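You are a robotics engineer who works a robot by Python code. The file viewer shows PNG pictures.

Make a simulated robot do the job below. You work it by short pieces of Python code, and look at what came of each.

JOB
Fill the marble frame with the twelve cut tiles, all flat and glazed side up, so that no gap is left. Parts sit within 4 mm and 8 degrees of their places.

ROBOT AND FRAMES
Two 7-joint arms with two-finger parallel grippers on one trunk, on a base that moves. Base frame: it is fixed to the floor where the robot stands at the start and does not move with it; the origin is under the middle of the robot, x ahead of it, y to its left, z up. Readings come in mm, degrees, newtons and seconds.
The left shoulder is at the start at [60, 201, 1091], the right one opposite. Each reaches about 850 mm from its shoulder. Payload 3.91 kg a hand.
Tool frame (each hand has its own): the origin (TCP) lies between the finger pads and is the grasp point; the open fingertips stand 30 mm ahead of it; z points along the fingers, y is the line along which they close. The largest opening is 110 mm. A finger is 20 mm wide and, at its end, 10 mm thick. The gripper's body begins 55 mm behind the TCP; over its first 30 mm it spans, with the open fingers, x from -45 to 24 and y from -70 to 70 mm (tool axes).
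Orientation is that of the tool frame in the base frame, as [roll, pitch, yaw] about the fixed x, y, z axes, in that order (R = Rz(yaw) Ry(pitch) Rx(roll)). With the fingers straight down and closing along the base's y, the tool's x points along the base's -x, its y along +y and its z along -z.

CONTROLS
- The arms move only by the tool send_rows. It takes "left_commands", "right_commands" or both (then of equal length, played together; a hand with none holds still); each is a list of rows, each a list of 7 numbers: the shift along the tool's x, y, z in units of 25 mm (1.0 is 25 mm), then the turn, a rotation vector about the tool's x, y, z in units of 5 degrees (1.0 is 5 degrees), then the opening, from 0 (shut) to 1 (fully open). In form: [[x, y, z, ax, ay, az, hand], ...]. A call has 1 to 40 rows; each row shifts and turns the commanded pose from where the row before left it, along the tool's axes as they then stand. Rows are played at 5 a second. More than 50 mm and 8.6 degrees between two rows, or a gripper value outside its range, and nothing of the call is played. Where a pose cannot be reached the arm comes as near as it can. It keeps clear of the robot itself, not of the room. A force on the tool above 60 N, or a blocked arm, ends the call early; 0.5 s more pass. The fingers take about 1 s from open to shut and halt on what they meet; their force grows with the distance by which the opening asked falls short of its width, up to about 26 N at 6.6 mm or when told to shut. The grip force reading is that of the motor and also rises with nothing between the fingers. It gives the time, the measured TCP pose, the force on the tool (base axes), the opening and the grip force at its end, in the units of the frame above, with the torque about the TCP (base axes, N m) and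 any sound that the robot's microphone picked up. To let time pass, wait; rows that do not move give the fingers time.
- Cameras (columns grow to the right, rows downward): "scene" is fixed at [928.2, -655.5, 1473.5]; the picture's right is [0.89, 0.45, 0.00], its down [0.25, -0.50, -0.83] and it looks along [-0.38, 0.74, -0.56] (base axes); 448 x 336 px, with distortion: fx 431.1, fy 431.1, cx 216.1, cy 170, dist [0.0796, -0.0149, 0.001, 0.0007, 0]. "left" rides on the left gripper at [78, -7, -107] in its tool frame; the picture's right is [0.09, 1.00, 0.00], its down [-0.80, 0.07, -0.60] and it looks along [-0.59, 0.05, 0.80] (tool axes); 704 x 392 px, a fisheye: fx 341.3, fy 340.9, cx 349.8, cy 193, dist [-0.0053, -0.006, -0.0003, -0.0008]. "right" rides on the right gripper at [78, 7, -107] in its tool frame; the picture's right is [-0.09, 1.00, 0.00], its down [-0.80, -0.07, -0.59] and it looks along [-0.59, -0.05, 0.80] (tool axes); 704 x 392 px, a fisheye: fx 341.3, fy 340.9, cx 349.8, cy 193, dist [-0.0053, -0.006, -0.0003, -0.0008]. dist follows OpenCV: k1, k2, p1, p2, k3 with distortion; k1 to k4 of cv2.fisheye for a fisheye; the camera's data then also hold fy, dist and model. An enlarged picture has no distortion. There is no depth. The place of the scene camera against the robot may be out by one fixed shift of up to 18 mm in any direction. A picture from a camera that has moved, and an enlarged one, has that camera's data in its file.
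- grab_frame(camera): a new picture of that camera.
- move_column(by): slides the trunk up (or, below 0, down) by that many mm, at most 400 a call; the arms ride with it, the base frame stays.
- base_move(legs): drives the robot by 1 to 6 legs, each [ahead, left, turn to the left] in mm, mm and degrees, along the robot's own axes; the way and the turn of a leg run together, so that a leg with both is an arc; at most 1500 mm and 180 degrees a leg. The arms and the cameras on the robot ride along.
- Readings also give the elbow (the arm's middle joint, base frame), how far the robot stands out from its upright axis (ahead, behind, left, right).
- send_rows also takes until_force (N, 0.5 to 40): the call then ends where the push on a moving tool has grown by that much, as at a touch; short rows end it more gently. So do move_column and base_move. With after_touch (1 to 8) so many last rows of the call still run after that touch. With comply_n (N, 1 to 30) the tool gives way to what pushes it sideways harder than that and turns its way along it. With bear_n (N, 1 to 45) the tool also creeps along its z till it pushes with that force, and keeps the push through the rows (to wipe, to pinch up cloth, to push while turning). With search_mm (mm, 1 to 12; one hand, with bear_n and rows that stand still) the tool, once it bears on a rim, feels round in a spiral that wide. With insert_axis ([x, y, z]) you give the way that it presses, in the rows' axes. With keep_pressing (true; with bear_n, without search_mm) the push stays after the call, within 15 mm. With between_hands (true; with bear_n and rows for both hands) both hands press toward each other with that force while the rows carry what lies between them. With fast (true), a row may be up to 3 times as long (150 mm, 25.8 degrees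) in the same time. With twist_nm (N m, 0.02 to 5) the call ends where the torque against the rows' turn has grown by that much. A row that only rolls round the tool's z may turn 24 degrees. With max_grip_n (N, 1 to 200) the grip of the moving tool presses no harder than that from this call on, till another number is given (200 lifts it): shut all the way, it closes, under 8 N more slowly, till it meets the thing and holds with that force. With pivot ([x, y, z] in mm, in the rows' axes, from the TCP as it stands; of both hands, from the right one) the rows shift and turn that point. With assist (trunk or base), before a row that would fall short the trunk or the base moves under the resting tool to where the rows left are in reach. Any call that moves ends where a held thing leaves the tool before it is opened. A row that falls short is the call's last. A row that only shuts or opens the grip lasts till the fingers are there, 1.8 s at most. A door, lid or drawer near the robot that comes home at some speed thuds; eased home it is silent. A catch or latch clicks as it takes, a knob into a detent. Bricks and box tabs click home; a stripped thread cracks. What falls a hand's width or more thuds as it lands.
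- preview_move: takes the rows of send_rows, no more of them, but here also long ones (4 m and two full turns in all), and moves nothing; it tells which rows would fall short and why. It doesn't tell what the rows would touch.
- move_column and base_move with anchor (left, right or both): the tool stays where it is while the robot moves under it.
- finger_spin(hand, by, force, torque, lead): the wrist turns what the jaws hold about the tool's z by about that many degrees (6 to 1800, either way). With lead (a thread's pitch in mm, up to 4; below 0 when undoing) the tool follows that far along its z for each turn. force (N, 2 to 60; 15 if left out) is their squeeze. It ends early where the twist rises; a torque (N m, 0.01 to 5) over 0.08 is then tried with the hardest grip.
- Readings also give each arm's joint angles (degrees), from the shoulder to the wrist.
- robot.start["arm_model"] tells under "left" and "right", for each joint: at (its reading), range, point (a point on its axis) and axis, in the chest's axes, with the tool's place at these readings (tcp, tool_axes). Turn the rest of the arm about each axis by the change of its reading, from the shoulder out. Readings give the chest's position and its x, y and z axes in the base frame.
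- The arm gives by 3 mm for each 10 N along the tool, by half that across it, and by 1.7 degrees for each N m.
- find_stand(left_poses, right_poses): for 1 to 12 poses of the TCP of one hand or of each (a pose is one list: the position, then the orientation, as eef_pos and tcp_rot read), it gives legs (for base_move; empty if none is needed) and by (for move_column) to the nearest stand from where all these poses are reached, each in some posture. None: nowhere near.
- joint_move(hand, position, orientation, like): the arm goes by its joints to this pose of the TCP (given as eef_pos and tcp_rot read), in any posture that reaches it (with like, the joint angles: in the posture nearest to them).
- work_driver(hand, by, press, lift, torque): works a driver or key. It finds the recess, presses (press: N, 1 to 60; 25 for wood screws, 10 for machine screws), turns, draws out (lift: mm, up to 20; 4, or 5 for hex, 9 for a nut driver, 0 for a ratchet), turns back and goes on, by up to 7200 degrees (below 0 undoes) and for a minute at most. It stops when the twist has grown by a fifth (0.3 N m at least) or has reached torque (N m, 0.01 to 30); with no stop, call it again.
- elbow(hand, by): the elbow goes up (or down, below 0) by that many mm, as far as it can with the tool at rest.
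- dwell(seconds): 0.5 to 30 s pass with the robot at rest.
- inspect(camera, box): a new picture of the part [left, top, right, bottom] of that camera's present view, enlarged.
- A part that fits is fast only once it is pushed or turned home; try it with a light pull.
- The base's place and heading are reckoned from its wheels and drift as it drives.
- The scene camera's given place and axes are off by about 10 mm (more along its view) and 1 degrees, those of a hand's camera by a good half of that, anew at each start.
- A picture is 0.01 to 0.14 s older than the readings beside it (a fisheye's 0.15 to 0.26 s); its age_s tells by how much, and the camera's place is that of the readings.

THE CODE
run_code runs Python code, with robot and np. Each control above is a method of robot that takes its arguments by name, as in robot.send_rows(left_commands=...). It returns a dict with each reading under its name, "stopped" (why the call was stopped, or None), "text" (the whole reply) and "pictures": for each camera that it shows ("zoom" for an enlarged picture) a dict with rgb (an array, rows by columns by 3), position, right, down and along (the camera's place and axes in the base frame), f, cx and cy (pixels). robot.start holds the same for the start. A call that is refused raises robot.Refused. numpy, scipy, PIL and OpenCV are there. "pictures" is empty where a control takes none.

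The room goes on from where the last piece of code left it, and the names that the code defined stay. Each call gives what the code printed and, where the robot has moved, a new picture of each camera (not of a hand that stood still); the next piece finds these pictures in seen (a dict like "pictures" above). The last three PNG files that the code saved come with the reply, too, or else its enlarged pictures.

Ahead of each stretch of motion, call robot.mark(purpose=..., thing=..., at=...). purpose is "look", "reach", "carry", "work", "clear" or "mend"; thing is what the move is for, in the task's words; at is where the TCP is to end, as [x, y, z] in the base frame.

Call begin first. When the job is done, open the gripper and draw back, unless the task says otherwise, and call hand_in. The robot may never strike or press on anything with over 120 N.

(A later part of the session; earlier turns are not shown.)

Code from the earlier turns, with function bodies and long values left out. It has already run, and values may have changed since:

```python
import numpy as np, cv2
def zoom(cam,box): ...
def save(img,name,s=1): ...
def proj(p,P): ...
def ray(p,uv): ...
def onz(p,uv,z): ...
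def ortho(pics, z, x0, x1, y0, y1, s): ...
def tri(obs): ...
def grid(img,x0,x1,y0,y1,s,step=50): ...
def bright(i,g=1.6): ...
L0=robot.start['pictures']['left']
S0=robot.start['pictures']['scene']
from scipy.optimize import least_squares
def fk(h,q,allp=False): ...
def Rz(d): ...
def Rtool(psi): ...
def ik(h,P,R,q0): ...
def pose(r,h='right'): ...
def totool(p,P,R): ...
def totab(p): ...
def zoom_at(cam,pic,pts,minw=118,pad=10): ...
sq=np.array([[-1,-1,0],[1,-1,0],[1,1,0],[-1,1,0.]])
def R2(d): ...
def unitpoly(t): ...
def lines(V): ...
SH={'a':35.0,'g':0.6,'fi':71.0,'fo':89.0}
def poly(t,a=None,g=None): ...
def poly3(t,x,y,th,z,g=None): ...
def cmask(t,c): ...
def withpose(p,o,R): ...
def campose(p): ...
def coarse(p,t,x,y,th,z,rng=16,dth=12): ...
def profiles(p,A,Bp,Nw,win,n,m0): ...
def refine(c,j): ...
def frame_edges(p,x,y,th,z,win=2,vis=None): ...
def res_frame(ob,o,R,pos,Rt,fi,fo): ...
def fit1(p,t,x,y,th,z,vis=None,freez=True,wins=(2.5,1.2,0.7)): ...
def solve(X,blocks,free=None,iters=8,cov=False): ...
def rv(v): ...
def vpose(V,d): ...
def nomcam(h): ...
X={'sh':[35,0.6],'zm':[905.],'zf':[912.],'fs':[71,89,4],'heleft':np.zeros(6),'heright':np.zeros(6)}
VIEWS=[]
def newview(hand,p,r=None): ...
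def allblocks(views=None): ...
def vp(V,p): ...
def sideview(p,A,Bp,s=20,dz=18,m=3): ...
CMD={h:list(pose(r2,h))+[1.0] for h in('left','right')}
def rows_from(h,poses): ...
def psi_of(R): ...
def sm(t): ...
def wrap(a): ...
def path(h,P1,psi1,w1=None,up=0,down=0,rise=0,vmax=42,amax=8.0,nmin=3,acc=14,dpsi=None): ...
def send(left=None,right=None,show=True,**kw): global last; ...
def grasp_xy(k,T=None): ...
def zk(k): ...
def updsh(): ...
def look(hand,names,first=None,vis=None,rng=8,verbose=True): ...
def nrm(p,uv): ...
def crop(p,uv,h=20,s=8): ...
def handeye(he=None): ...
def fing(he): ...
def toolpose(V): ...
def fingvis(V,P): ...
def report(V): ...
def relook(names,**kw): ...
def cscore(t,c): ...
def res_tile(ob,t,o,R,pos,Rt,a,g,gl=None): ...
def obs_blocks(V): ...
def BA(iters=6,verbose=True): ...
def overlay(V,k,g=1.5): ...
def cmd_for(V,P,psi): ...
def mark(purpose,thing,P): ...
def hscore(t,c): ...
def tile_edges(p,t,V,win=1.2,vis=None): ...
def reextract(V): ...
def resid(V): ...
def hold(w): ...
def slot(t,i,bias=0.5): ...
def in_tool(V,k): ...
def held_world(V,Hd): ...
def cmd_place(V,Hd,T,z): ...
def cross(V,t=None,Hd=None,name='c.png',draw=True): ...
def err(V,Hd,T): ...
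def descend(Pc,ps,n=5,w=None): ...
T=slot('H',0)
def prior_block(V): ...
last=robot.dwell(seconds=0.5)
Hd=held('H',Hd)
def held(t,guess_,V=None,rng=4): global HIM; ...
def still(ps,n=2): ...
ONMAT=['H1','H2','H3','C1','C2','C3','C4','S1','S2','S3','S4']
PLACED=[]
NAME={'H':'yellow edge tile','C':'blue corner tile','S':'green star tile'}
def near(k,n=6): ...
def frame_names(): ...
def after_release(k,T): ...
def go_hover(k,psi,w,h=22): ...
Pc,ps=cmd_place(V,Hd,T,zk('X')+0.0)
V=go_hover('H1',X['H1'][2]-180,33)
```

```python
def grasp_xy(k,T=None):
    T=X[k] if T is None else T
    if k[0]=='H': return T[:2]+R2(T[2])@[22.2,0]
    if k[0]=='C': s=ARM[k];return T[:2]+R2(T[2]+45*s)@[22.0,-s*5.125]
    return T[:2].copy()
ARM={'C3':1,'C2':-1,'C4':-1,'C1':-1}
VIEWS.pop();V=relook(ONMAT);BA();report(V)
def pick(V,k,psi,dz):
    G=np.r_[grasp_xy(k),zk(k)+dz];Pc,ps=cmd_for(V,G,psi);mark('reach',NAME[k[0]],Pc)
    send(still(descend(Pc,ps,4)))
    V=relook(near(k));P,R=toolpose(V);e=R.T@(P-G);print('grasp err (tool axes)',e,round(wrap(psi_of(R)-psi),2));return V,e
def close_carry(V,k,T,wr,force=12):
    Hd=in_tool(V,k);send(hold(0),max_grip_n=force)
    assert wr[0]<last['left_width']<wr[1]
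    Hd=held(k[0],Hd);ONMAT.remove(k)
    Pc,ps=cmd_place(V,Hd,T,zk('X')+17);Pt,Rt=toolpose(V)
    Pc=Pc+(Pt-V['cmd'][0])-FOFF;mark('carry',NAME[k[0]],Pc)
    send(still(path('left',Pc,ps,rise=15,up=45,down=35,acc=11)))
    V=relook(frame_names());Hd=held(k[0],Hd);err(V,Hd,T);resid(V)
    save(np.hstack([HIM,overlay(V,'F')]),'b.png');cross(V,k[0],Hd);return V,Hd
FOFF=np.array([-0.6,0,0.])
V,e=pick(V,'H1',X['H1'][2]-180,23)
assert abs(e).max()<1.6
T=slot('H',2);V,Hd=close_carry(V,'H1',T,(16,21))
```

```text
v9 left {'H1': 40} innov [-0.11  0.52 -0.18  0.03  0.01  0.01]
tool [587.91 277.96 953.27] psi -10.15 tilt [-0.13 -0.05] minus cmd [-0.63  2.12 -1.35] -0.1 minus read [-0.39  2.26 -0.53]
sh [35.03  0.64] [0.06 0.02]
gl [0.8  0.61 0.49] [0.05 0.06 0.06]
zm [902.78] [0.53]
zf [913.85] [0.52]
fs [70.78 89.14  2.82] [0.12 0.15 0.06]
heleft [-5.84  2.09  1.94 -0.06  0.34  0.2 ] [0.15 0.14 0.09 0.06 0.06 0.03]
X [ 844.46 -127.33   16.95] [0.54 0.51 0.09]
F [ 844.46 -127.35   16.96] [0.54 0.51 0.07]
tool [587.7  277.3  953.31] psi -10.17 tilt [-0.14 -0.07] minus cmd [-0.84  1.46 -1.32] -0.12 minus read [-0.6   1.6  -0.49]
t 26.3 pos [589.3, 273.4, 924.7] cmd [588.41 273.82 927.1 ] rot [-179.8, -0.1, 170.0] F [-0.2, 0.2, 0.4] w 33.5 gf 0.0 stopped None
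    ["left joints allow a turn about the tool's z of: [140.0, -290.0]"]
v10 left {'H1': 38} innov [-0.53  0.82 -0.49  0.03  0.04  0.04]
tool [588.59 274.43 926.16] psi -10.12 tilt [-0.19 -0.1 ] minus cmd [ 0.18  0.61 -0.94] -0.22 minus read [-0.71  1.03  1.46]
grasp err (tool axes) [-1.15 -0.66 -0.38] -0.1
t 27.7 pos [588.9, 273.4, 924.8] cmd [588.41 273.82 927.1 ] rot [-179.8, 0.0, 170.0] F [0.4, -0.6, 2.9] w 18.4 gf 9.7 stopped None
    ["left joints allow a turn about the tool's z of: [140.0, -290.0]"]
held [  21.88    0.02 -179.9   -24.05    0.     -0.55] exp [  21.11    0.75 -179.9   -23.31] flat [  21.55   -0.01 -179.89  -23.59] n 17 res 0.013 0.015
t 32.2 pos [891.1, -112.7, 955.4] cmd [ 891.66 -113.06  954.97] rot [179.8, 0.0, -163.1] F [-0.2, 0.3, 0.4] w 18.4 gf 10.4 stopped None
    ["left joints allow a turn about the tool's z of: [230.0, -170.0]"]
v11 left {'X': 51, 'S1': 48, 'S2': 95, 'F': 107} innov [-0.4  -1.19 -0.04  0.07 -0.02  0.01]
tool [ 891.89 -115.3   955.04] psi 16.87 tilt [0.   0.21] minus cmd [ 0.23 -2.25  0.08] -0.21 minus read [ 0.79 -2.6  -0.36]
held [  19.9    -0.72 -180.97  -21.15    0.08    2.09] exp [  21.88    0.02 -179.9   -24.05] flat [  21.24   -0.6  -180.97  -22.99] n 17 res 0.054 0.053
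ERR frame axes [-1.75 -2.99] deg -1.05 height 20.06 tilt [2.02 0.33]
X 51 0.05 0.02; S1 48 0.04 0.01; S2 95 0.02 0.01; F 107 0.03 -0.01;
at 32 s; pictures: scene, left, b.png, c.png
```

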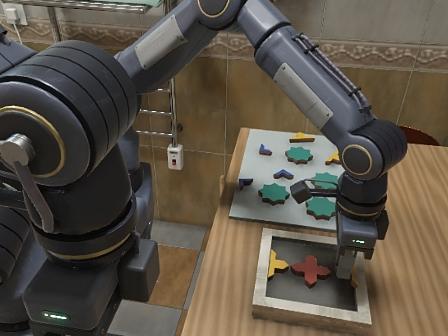

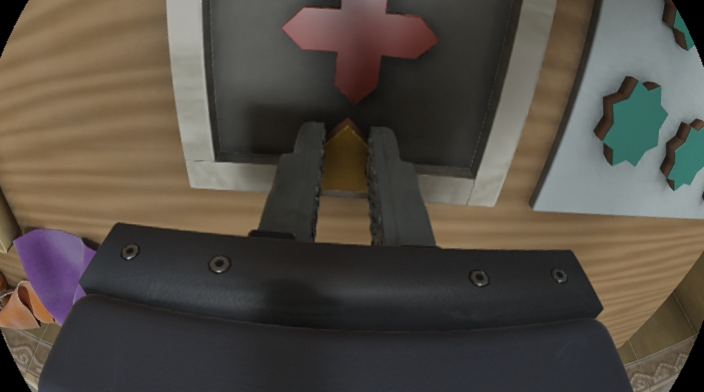

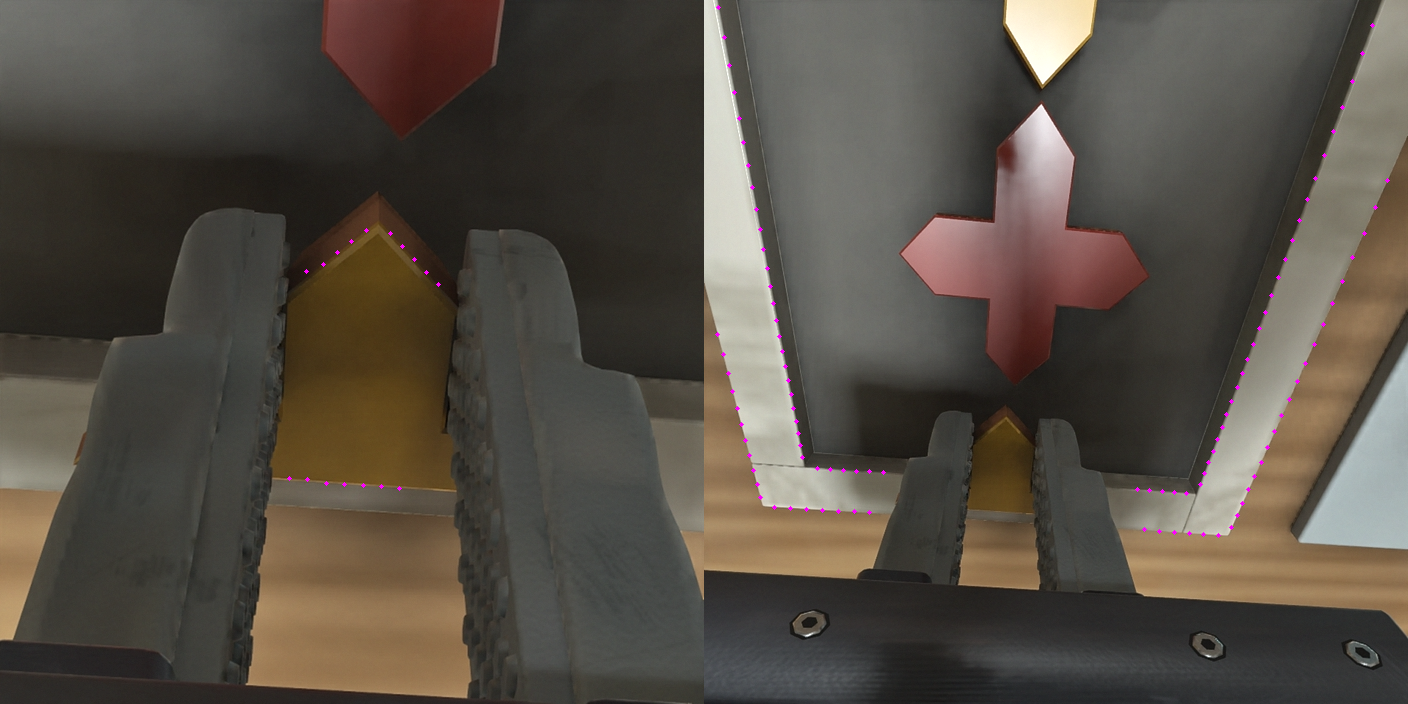

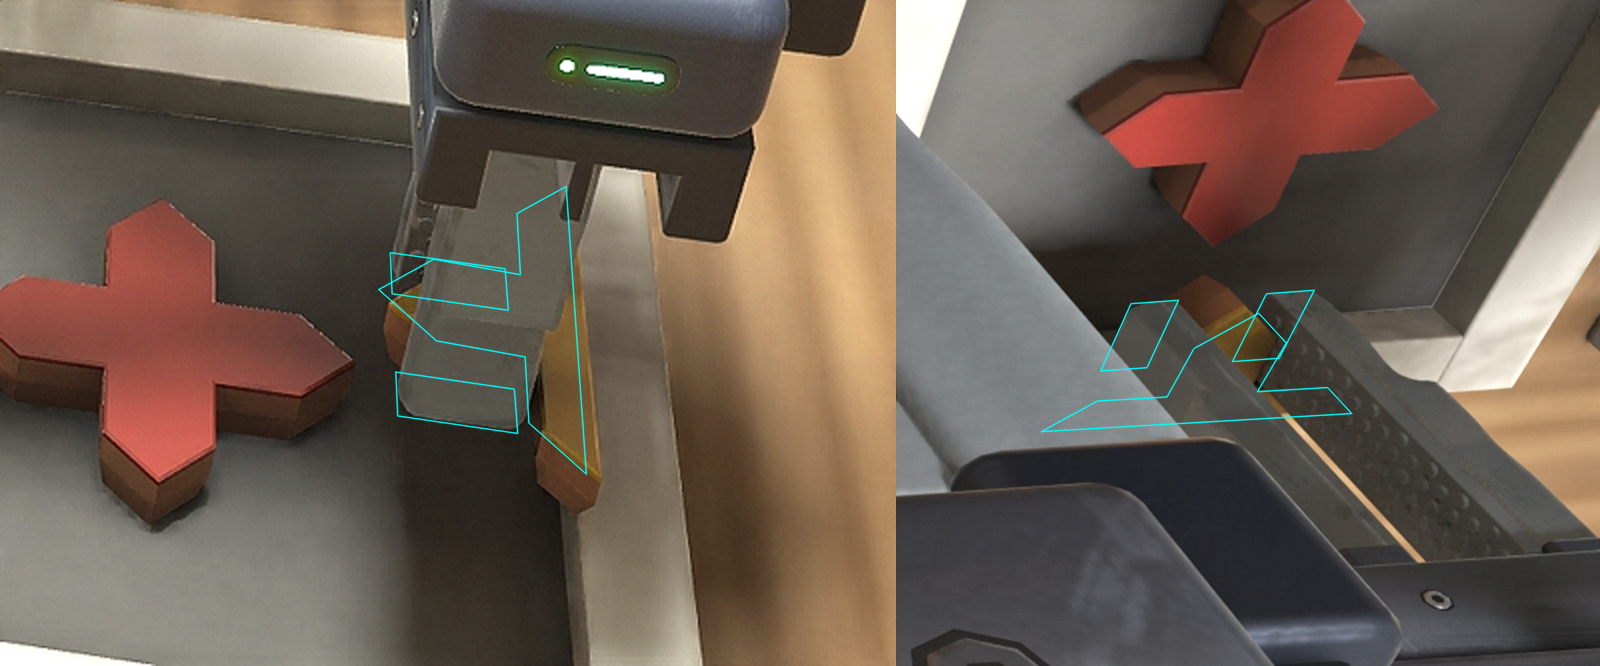

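```python
def occl(P,o,w,m=1.0):
    d=o-P;d/=np.linalg.norm(d);S=P+d*np.linspace(0,130,150)[:,None];ay=abs(S[:,1])
    hit=(abs(S[:,0])<np.where(S[:,2]>8,10.3,12)+m)&(ay>w-m)&(ay<w+np.where(S[:,2]>8,10.5,17)+m)&(S[:,2]<30.5)
    hit|=(S[:,2]<-53)&(S[:,0]<26)&(S[:,0]>-47)&(ay<73)
    return hit.any()
def held(t,guess_,V=None,rng=3,pri=None):
    Fl=np.diag([-1.,1,-1]);c,Rk=handeye();o=Fl@c;R=Fl@Rk;w=last['left_width']/2
    p0=Fl@guess_[0];R0_=Fl@guess_[1];th=np.degrees(np.arctan2(R0_[1,0],R0_[0,0]));u0=np.r_[p0[:2],th,p0[2],0,0]
    pics=[(withpose(zoom_at('left',withpose(L0,o,R),poly3(t,*p0[:2],th,p0[2]),pad=14),o,R),1.0)]
    if V is not None:
        P,Rt=toolpose(V);W_=VIEWS[2];q=vp(W_,zoom_at('scene',vp(W_,S0),P+[0,0,-25]+sq*38,pad=4));pics.append((totool(q,P,Rt@Fl),0.25))
    cs=coarse(pics[0][0],t,*p0[:2],th,p0[2],rng=rng,dth=4);u=u0.copy()
    if np.hypot(cs[1]-u[0],cs[2]-u[1])>1.6 and cs[0]>0.6:u[:3]=cs[1:];print('coarse moved',cs)
    Ru=lambda u:rv([u[4],u[5],0])@Rz(u[2])
    for win in(1.8,1.0,0.7):
        Vx=poly3(t,0,0,0,0)@Ru(u).T+u[[0,1,3]]
        obs=[tile_edges(p,t,Vx,win,lambda Q:not occl(Fl@Q,Fl@p['position'],w)) for p,_ in pics]
        def f(u):
            r_=[res_tile(ob,t,*campose(p),u[[0,1,3]],Ru(u),SH['a'],SH['g'])*wt for (p,wt),ob in zip(pics,obs)]
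            return np.concatenate(r_+[np.repeat(u[4]*0.1,6),[u[5]*0.05,(u[3]-u0[3])*0.08],np.repeat(wrap(u[2]-u0[2])*0.08,3)])
        s=least_squares(f,u,loss='soft_l1',f_scale=0.08);u=s.x
    n=len(obs[0]);print('held',u,'exp',u0[:4],'n',[len(o_) for o_ in obs],'res',round(np.median(abs(s.fun[:n])),3),round(np.median(abs(s.fun[n:-11]))*4,3) if len(obs)>1 and len(obs[1]) else '')
    p=pics[0][0];im=bright(p['rgb'],1.5).copy()
    for e,a,b in obs[0]:cv2.circle(im,(int(round(a*p['f']+p['cx'])),int(round(b*p['f']+p['cy']))),2,(255,0,255),-1)
    global HIM;HIM=im
    return Fl@u[[0,1,3]],Fl@Ru(u)
Fl=np.diag([-1.,1,-1])
Hd=held('H',(Fl@[21.6,-0.1,-23.7],Fl@Rz(-179.9)),V);err(V,Hd,T);cross(V,'H',Hd)
```

```text
held [  21.39    0.25 -179.42  -23.01    0.07   -0.34] exp [  21.6   -0.1 -179.9  -23.7] n [18, 6] res 0.031 0.182
ERR frame axes [-0.25 -2.02] deg 0.49 height 18.21 tilt [-0.31 -0.37]
at 32 s; pictures: c.png
```

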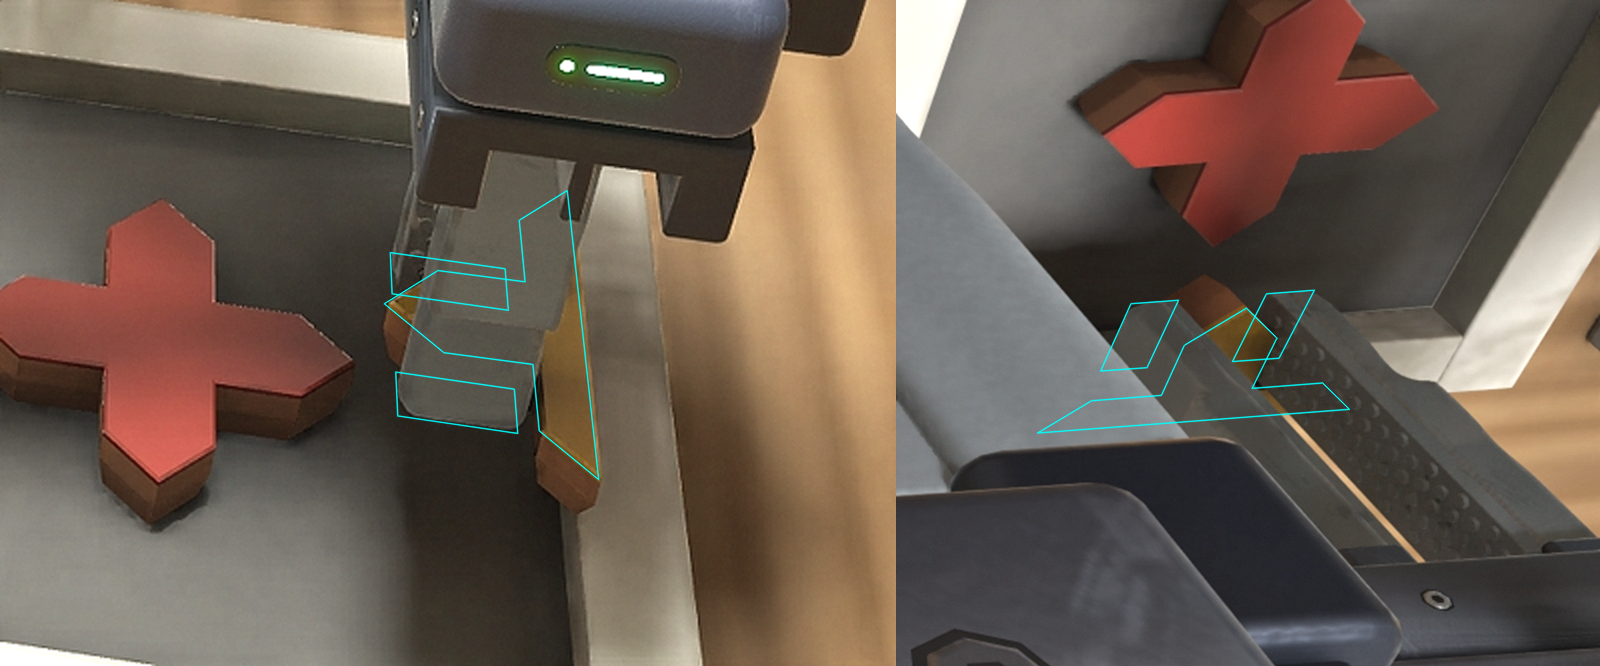

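```python
Hd=(Fl@[21.6,0,-23.4],Fl@Rz(-179.85))
def lower(V,Hd,k,T,h=2.0,refit=True):
    Pc,ps=cmd_place(V,Hd,T,zk('X')+h);mark('carry',NAME[k[0]],Pc)
    send(still(descend(Pc,ps,4)),until_force=4)
    V=relook(frame_names());H2_=held(k[0],Hd,V);Hd=H2_ if refit else Hd
    e=err(V,Hd,T);resid(V);cross(V,k[0],Hd);return V,Hd,e
V,Hd,e=lower(V,Hd,'H1',T,refit=False)
```

```text
t 33.6 pos [888.5, -112.6, 937.9] cmd [ 891.03 -110.85  939.15] rot [179.8, -0.1, -163.1] F [-0.7, -0.1, -0.6] w 18.4 gf 9.6 stopped None
    ["left joints allow a turn about the tool's z of: [230.0, -180.0]"]
v12 left {'S2': 96, 'X': 53, 'F': 110} innov [ 0.55 -0.33  0.37  0.08  0.02 -0.04]
tool [ 890.24 -111.59  938.45] psi 16.88 tilt [-0.    0.24] minus cmd [-0.79 -0.73 -0.71] -0.14 minus read [1.74 1.01 0.55]
held [  21.7    -0.08 -180.03  -23.79    0.01   -0.17] exp [  21.6     0.   -179.85  -23.4 ] n [16, 1] res 0.02 0.059
ERR frame axes [-0.53  1.78] deg 0.07 height 1.22 tilt [ 0.   -0.24]
S2 96 0.02 0.02; X 53 0.06 0.03; F 110 0.04 -0.01;
at 34 s; pictures: scene, left, c.png
```

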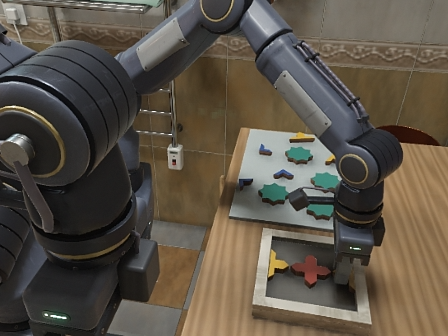

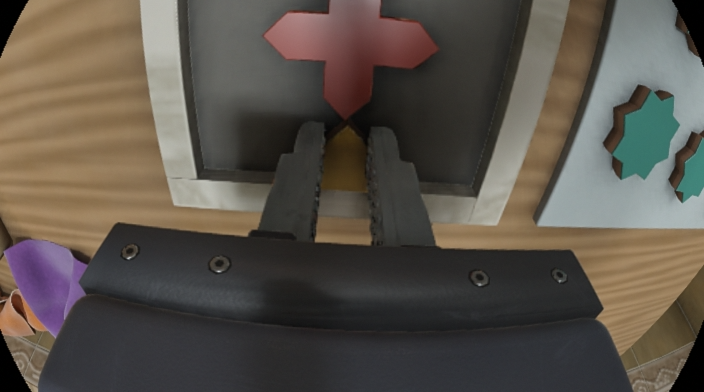

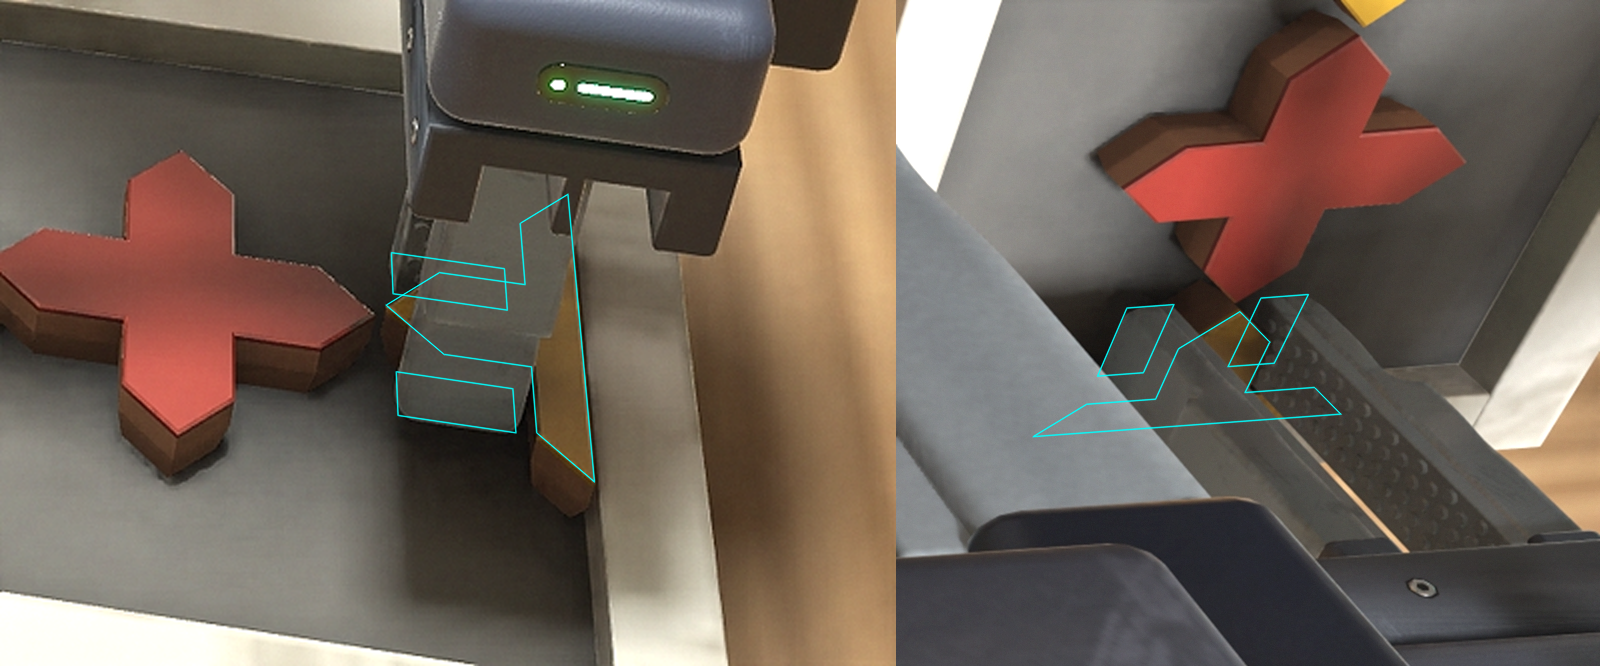

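```python
Hd=(Fl@[21.7,-0.05,-23.7],Fl@Rz(-179.95))
def trim(V,Hd,k,T,h=0.3,gain=1.0,refit=True):
    Pc,ps=cmd_place(V,Hd,T,zk('X')+h);P0,R0_,w0=CMD['left'];Pc[:2]=P0[:2]+gain*(Pc-P0)[:2];mark('carry',NAME[k[0]],Pc)
    send(still([(Pc,Rz(gain*wrap(ps-psi_of(R0_)))@R0_,w0)]),until_force=4)
    V=relook(frame_names());H2_=held(k[0],Hd,V);Hd=H2_ if refit else Hd
    e=err(V,Hd,T);return V,Hd,e
V,Hd,e=trim(V,Hd,'H1',T,0.4,0.85,False);save(overlay(V,'F'),'a.png')
```

```text
t 34.4 pos [891.3, -112.9, 938.4] cmd [ 891.82 -112.16  938.63] rot [179.8, 0.0, -163.1] F [0.2, 0.3, -0.8] w 18.4 gf 10.3 stopped None
    ["left joints allow a turn about the tool's z of: [230.0, -180.0]"]
v13 left {'X': 51, 'S2': 95, 'F': 109} innov [-0.28  0.44  0.94  0.01 -0.04 -0.06]
tool [ 891.62 -112.43  938.5 ] psi 16.88 tilt [0.04 0.22] minus cmd [-0.2  -0.27 -0.13] -0.17 minus read [0.32 0.47 0.1 ]
held [  21.53   -0.2  -180.31  -23.54    0.06    0.28] exp [  21.7    -0.05 -179.95  -23.7 ] n [16, 0] res 0.024 
ERR frame axes [0.65 0.51] deg -0.03 height 0.98 tilt [-0.04 -0.22]
at 34 s; pictures: scene, a.png
```

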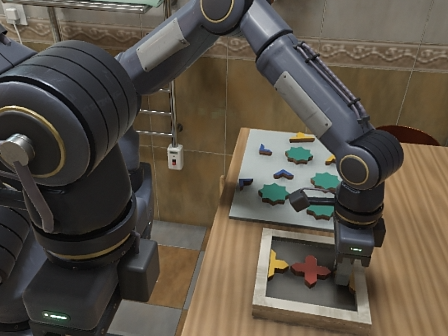

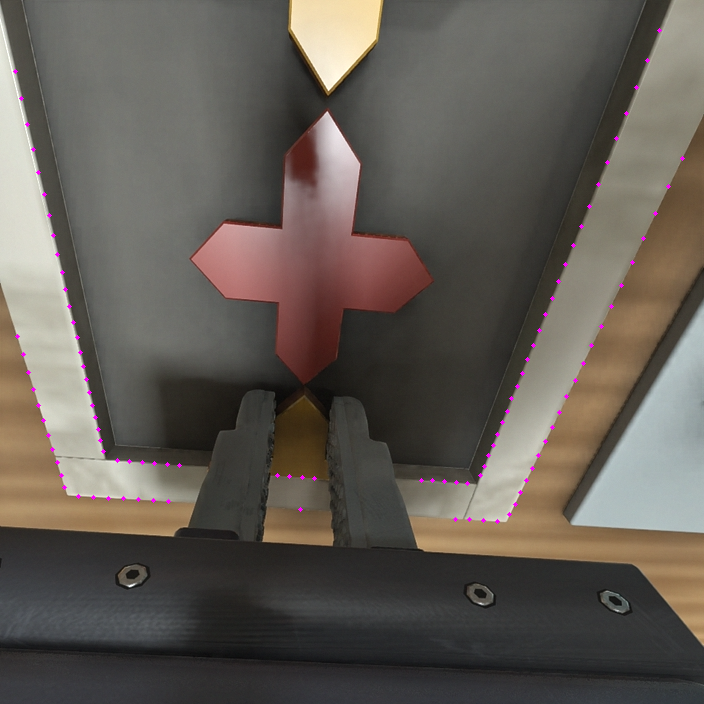

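```python
def release(V,Hd,k,T,w,h=0.1,gain=0.8):
    Pc,ps=cmd_place(V,Hd,T,zk('X')+h);P0,R0_,w0=CMD['left'];Pc[:2]=P0[:2]+gain*(Pc-P0)[:2];mark('carry',NAME[k[0]],Pc)
    send([(Pc,Rz(gain*wrap(ps-psi_of(R0_)))@R0_,w0)])
    mark('clear',NAME[k[0]],Pc);send(still(hold(w),1))
    V=after_release(k,T);save(np.hstack([overlay(V,k+'p'),overlay(V,'F')]),'b.png');return V
V=release(V,Hd,'H1',T,33)
V=go_hover('H3',X['H3'][2],33)
```

```text
t 34.7 pos [891.2, -112.8, 938.3] cmd [ 891.44 -112.71  937.75] rot [179.8, 0.0, -163.1] F [0.7, 0.6, -0.2] w 18.4 gf 9.8 stopped None
    ["left joints allow a turn about the tool's z of: [230.0, -180.0]"]
t 35.7 pos [890.1, -112.7, 938.1] cmd [ 891.44 -112.71  937.75] rot [179.7, -0.1, -163.1] F [-0.4, 0.0, -0.5] w 33.7 gf 0.1 stopped None
    ["left joints allow a turn about the tool's z of: [230.0, -180.0]"]
v14 left {'X': 57, 'S2': 96, 'F': 103} innov [ 0.01  0.61  0.91  0.05 -0.07  0.02]
tool [ 891.13 -112.93  937.12] psi 16.86 tilt [-0.08  0.26] minus cmd [-0.31 -0.22 -0.63] -0.22 minus read [ 1.03 -0.23 -0.98]
free-z fit dz 0.45 res 0.068 n 35
PLACED H1p [0.31 0.41] 0.18
t 39.6 pos [797.0, 255.4, 955.1] cmd [798.19 255.7  954.78] rot [-180.0, -0.2, 169.3] F [0.5, 0.7, 0.3] w 33.7 gf 0.1 stopped None
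    ["left joints allow a turn about the tool's z of: [150.0, -250.0]"]
v15 left {'H3': 71, 'C4': 49, 'S3': 84} innov [-0.01  1.75 -0.44  0.12  0.01  0.09]
tool [797.73 257.43 956.05] psi -10.72 tilt [-0.37  0.16] minus cmd [-0.46  1.73  1.27] -0.11 minus read [0.73 2.03 0.95]
at 40 s; pictures: scene, left, b.png, a.png
```

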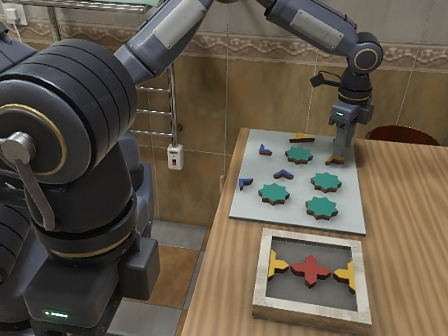

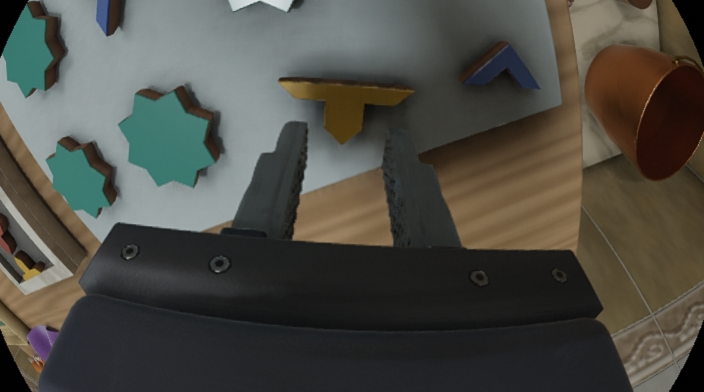

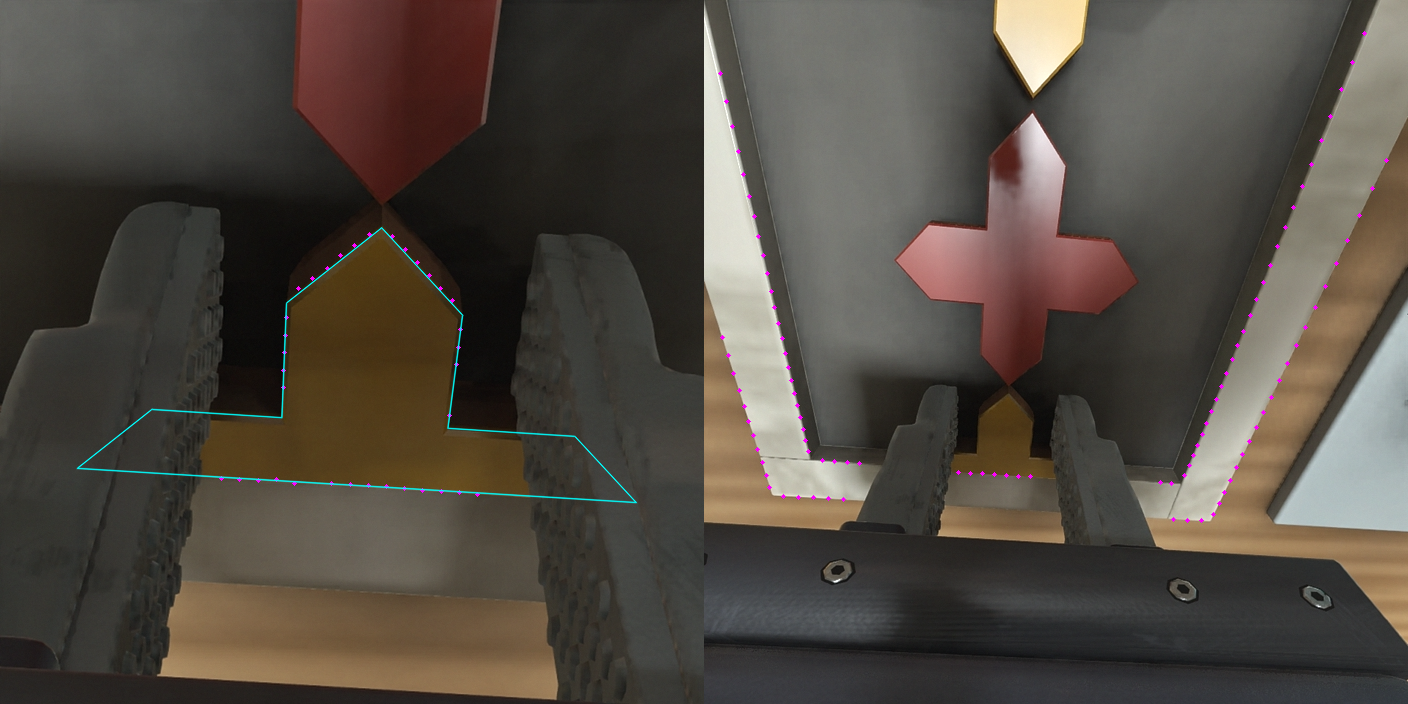

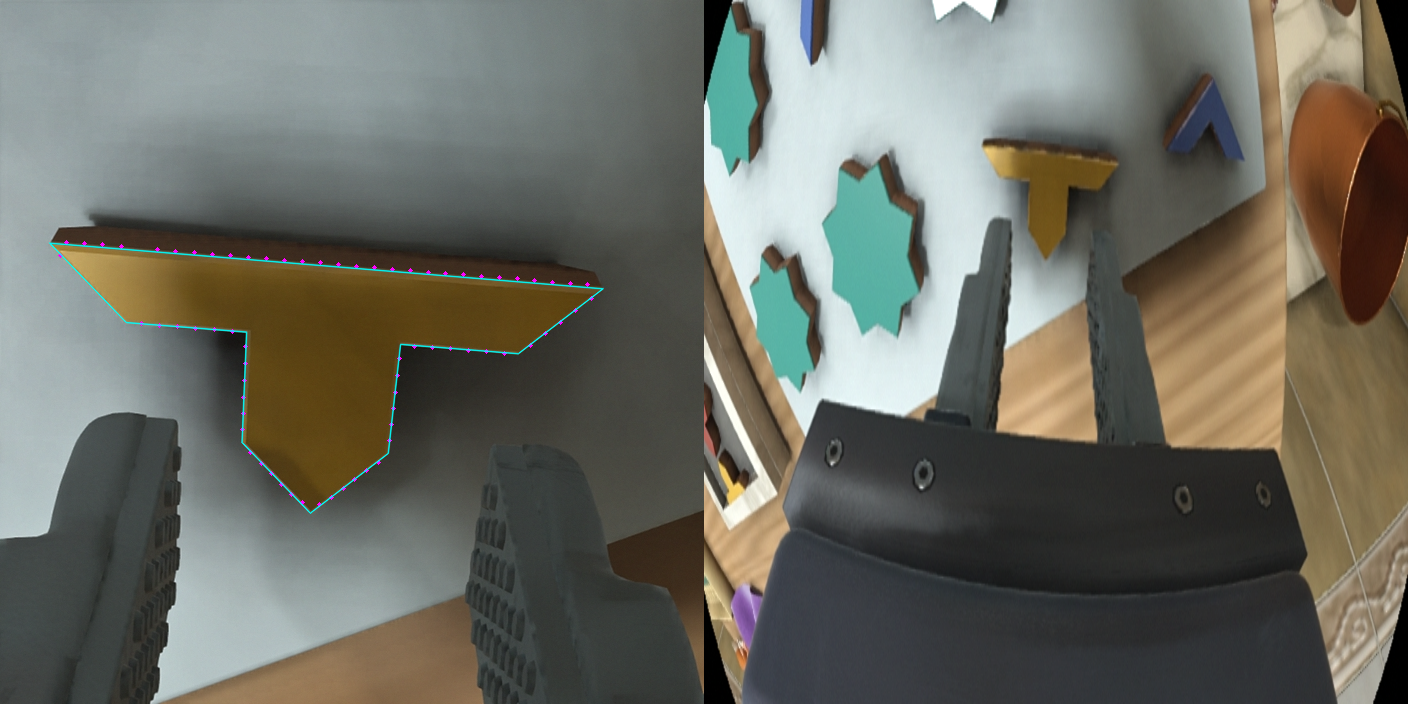

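```python
CUR=[None]
def framevis(V,P):
    o,_=vpose(V,X[V['key']]);z=zk('X')+0.5;Q=P+(o-P)*(z-P[2])/(o[2]-P[2])
    L=R2(X['F'][2]).T@(Q[:2]-X['F'][:2]);L0_=R2(X['F'][2]).T@(P[:2]-X['F'][:2])
    if abs(L0_).max()>80 or abs(L).max()>SH['fi']+0.1:return True
    for t,T_ in [(k[0],X[k]) for k in PLACED]+([CUR[0]] if CUR[0] else []):
        if cv2.pointPolygonTest(poly3(t,*T_,0)[:,:2].astype(np.float32),(float(Q[0]),float(Q[1])),True)>-3:return False
    return True
_fe=globals().get('_fe',frame_edges)
def frame_edges(p,x,y,th,z,win=2,vis=None):
    V=VIEWS[-1]
    return _fe(p,x,y,th,z,win,lambda P:(vis is None or vis(P)) and framevis(V,P))
FOFF=np.array([-0.6,-0.3,-0.3]);MOFF=np.array([0,0.6,0])
def blend(V,Pc,typ,k=0.35):
    off=toolpose(V)[0]-V['cmd'][0];return Pc+(off-typ)*(1-np.array([k,k,0.6]))
def pick(V,k,psi,dz):
    G=np.r_[grasp_xy(k),zk(k)+dz];Pc,ps=cmd_for(V,G,psi);Pc=blend(V,Pc,MOFF);mark('reach',NAME[k[0]],Pc)
    send(still(descend(Pc,ps,4)))
    V=relook(near(k));P,R=toolpose(V);e=R.T@(P-G);print('grasp err (tool axes)',e,round(wrap(psi_of(R)-psi),2));return V,e
def close_carry(V,k,T,wr,force=12):
    Hd=in_tool(V,k);send(hold(0),max_grip_n=force)
    assert wr[0]<last['left_width']<wr[1]
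    Hd=held(k[0],Hd);ONMAT.remove(k);CUR[0]=(k[0],T)
    Pc,ps=cmd_place(V,Hd,T,zk('X')+17);Pt,Rt=toolpose(V)
    Pc=Pc+(Pt-V['cmd'][0])-FOFF;mark('carry',NAME[k[0]],Pc)
    send(still(path('left',Pc,ps,rise=15,up=45,down=35,acc=11)))
    V=relook(frame_names());Hd=held(k[0],Hd,V);err(V,Hd,T);resid(V)
    save(np.hstack([HIM,overlay(V,'F')]),'b.png');cross(V,k[0],Hd);return V,Hd
def lower(V,Hd,k,T,h=2.0,refit=True):
    Pc,ps=cmd_place(V,Hd,T,zk('X')+h);Pc=blend(V,Pc,FOFF);mark('carry',NAME[k[0]],Pc)
    send(still(descend(Pc,ps,4)),until_force=4)
    V=relook(frame_names());H2_=held(k[0],Hd,V);Hd=H2_ if refit else Hd
    e=err(V,Hd,T);resid(V);cross(V,k[0],Hd);return V,Hd,e
V,e=pick(V,'H3',X['H3'][2],23)
assert abs(e).max()<1.8
T=slot('H',3);V,Hd=close_carry(V,'H3',T,(16,21))
```

```text
t 40.9 pos [797.4, 254.3, 925.8] cmd [798.35 254.7  925.02] rot [-180.0, -0.2, 169.3] F [0.5, 0.1, 0.8] w 33.7 gf 0.0 stopped None
    ["left joints allow a turn about the tool's z of: [160.0, -250.0]"]
v16 left {'H3': 75, 'C4': 49, 'S3': 70, 'C3': 36} innov [ 0.17  1.13  0.39  0.04 -0.12 -0.04]
tool [798.42 255.62 925.76] psi -10.72 tilt [-0.34  0.13] minus cmd [0.07 0.92 0.74] -0.21 minus read [ 1.02  1.32 -0.04]
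grasp err (tool axes) [-0.24 -0.03  0.02] -0.1
t 42.3 pos [798.0, 255.7, 925.8] cmd [798.35 254.7  925.02] rot [-180.0, 0.0, 169.4] F [-1.1, 0.2, -0.3] w 18.4 gf 10.2 stopped None
    ["left joints allow a turn about the tool's z of: [160.0, -250.0]"]
held [-21.72   0.18  -0.05 -23.1   -0.1   -1.09] exp [-22.3   -0.03   0.1  -23.12] n [52] res 0.024 
t 45.8 pos [829.9, -83.6, 954.1] cmd [830.67 -80.54 954.12] rot [179.7, -0.2, 107.0] F [-0.2, 0.0, -0.1] w 18.4 gf 10.3 stopped None
    ["left joints allow a turn about the tool's z of: [140.0, -280.0]"]
v17 left {'H4p': 39, 'H1p': 35, 'F': 102} innov [0.01 0.41 0.3  0.   0.01 0.04]
tool [830.6  -82.8  954.42] psi -72.98 tilt [0.15 0.38] minus cmd [-0.07 -2.26  0.31] -0.2 minus read [0.7  0.8  0.32]
held [-22.04  -0.09   0.05 -22.23   0.04  -0.09] exp [-21.72   0.18  -0.05 -23.1 ] n [52, 0] res 0.011 
ERR frame axes [-0.27 -1.73] deg 0.1 height 18.47 tilt [-0.21 -0.31]
H4p 39 0.08 0.03; H1p 35 0.05 -0.04; F 102 0.04 -0.01;
at 46 s; pictures: scene, left, b.png, c.png
```

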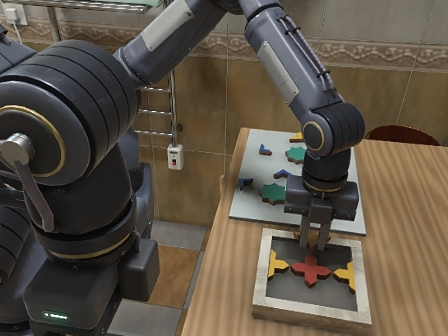

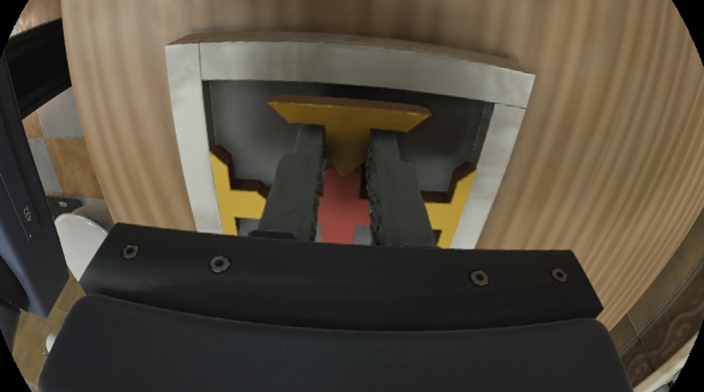

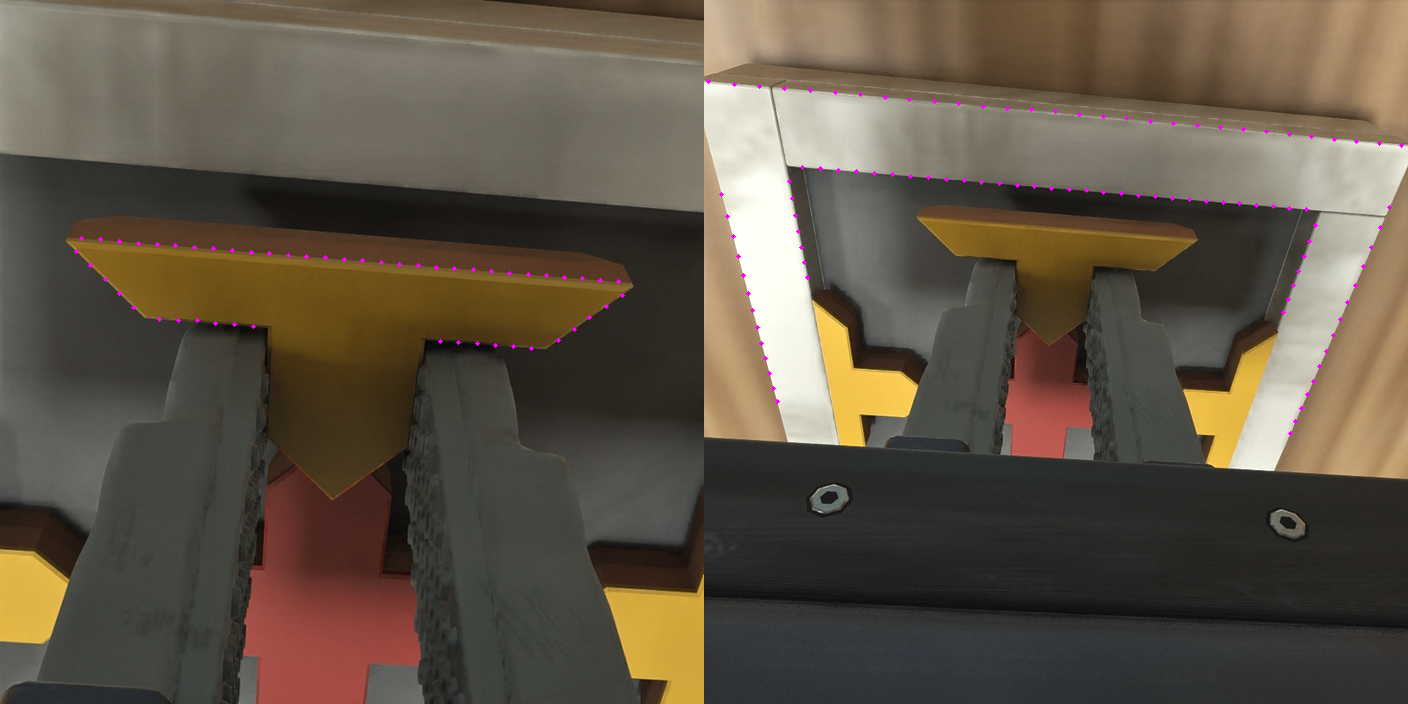

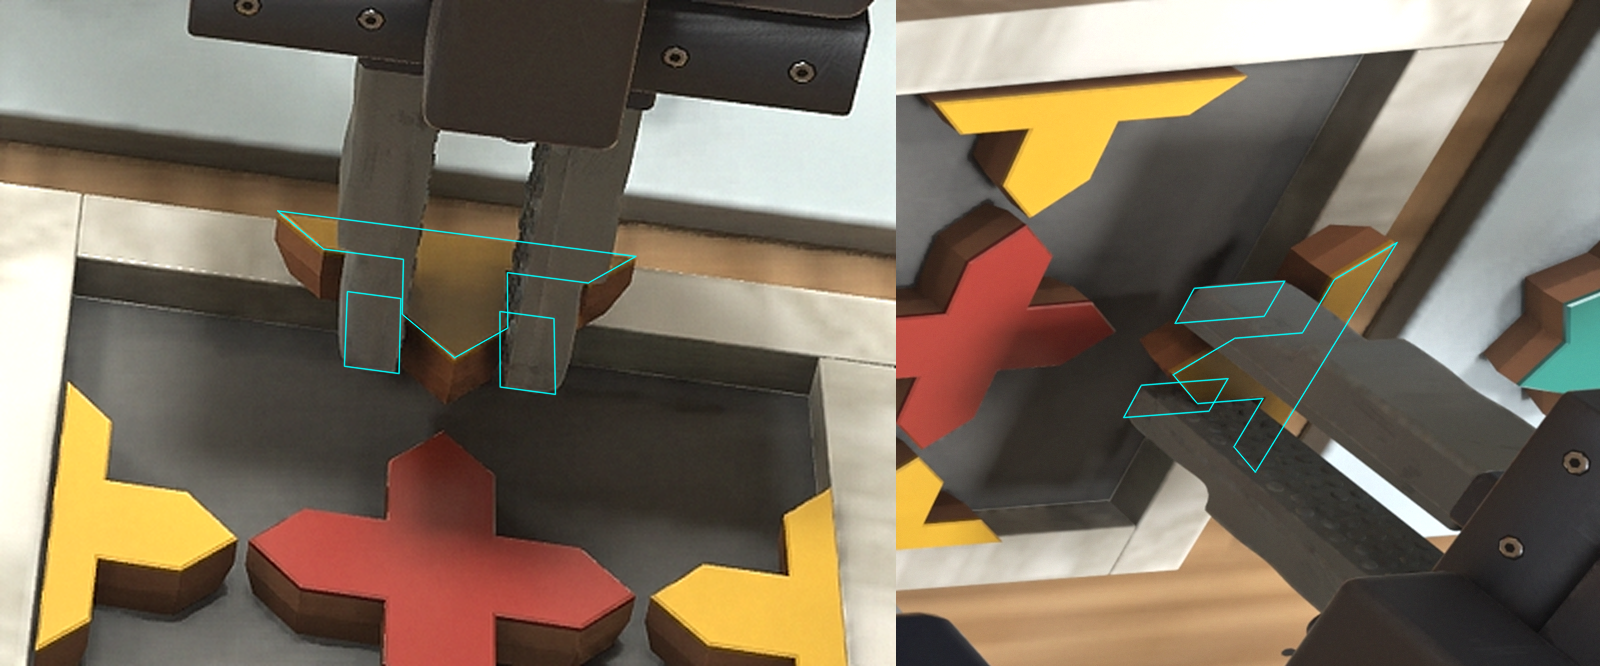

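```python
def place_small(V,Hd,k,T,w,h=0.1,refit=True):
    V,Hd,e=lower(V,Hd,k,T,h+1.5,refit)
    if abs(e[0]).max()>0.9 or abs(e[1])>0.8:
        assert not last['stopped'];V,Hd,e=trim(V,Hd,k,T,h+0.5,0.85,refit)
    globals().update(V=V,Hd=Hd)
    assert not last['stopped'] and abs(e[0]).max()<1.0 and e[2]<h+3
    V=release(V,Hd,k,T,w,h);CUR[0]=None;return V
V=place_small(V,Hd,'H3',T,33)
assert np.linalg.norm(X['H3p'][:2]-T[:2])<1.0
BA(4)
V=go_hover('H2',X['H2'][2]-180,33)
```

```text
t 47.2 pos [830.3, -80.2, 936.5] cmd [830.73 -80.09 937.49] rot [179.7, -0.2, 107.1] F [0.1, 0.1, -0.7] w 18.4 gf 9.7 stopped None
    ["left joints allow a turn about the tool's z of: [140.0, -280.0]"]
v18 left {'H1p': 25, 'X': 16, 'H4p': 27, 'F': 101} innov [ 0.31  0.34  0.18  0.04 -0.04  0.04]
tool [830.87 -80.28 937.13] psi -72.92 tilt [0.13 0.32] minus cmd [ 0.14 -0.19 -0.37] -0.04 minus read [ 0.57 -0.08  0.63]
held [-22.04  -0.09   0.16 -22.16   0.33  -0.14] exp [-22.04  -0.09   0.05 -22.23] n [53, 1] res 0.022 0.736
ERR frame axes [0.69 0.58] deg 0.27 height 1.22 tilt [-0.49 -0.28]
H1p 25 0.04 -0.04; X 16 0.04 -0.0; H4p 27 0.07 0.07; F 101 0.05 0.01; 
t 47.7 pos [829.7, -80.2, 936.8] cmd [830.26 -80.72 936.37] rot [179.7, -0.2, 107.0] F [0.1, -0.5, 0.3] w 18.4 gf 10.0 stopped None
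    ["left joints allow a turn about the tool's z of: [140.0, -280.0]"]
t 48.6 pos [829.7, -81.9, 936.1] cmd [830.26 -80.72 936.37] rot [180.0, -0.3, 106.5] F [-0.3, 0.0, -0.2] w 33.5 gf 0.0 stopped None
    ["left joints allow a turn about the tool's z of: [140.0, -280.0]"]
v19 left {'X': 33, 'H4p': 21, 'H1p': 17, 'F': 102} innov [-0.02 -0.09  0.51  0.02 -0.06  0.01]
tool [830.51 -80.76 935.9 ] psi -73.44 tilt [0.06 0.36] minus cmd [ 0.25 -0.05 -0.48] -0.35 minus read [ 0.81  1.14 -0.2 ]
free-z fit dz 0.53 res 0.022 n 63
PLACED H3p [ 0.75 -0.3 ] -0.38
sh [34.95  0.64] [0.04 0.01]
gl [0.83 0.6  0.51] [0.04 0.06 0.06]
zm [902.91] [0.29]
zf [913.93] [0.29]
fs [70.62 88.92  2.85] [0.08 0.1  0.04]
heleft [-5.78  1.99  1.98 -0.11  0.32  0.2 ] [0.1  0.1  0.07 0.03 0.03 0.03]
X [ 844.2  -127.42   16.96] [0.28 0.28 0.06]
F [ 844.19 -127.48   16.96] [0.28 0.28 0.04]
t 52.7 pos [678.2, 320.6, 955.3] cmd [677.35 321.34 954.91] rot [-179.8, -0.1, 121.2] F [0.0, 0.5, 1.0] w 33.5 gf 0.0 stopped None
    ["left joints allow a turn about the tool's z of: [90.0, -320.0]"]
v20 left {'C4': 50, 'C1': 26, 'H2': 22} innov [-0.7   0.45  0.27 -0.01  0.09  0.01]
tool [678.33 322.25 955.5 ] psi -58.77 tilt [-0.38 -0.01] minus cmd [0.98 0.91 0.59] -0.35 minus read [0.13 1.65 0.2 ]
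at 53 s; pictures: scene, left, c.png, b.png, a.png
```

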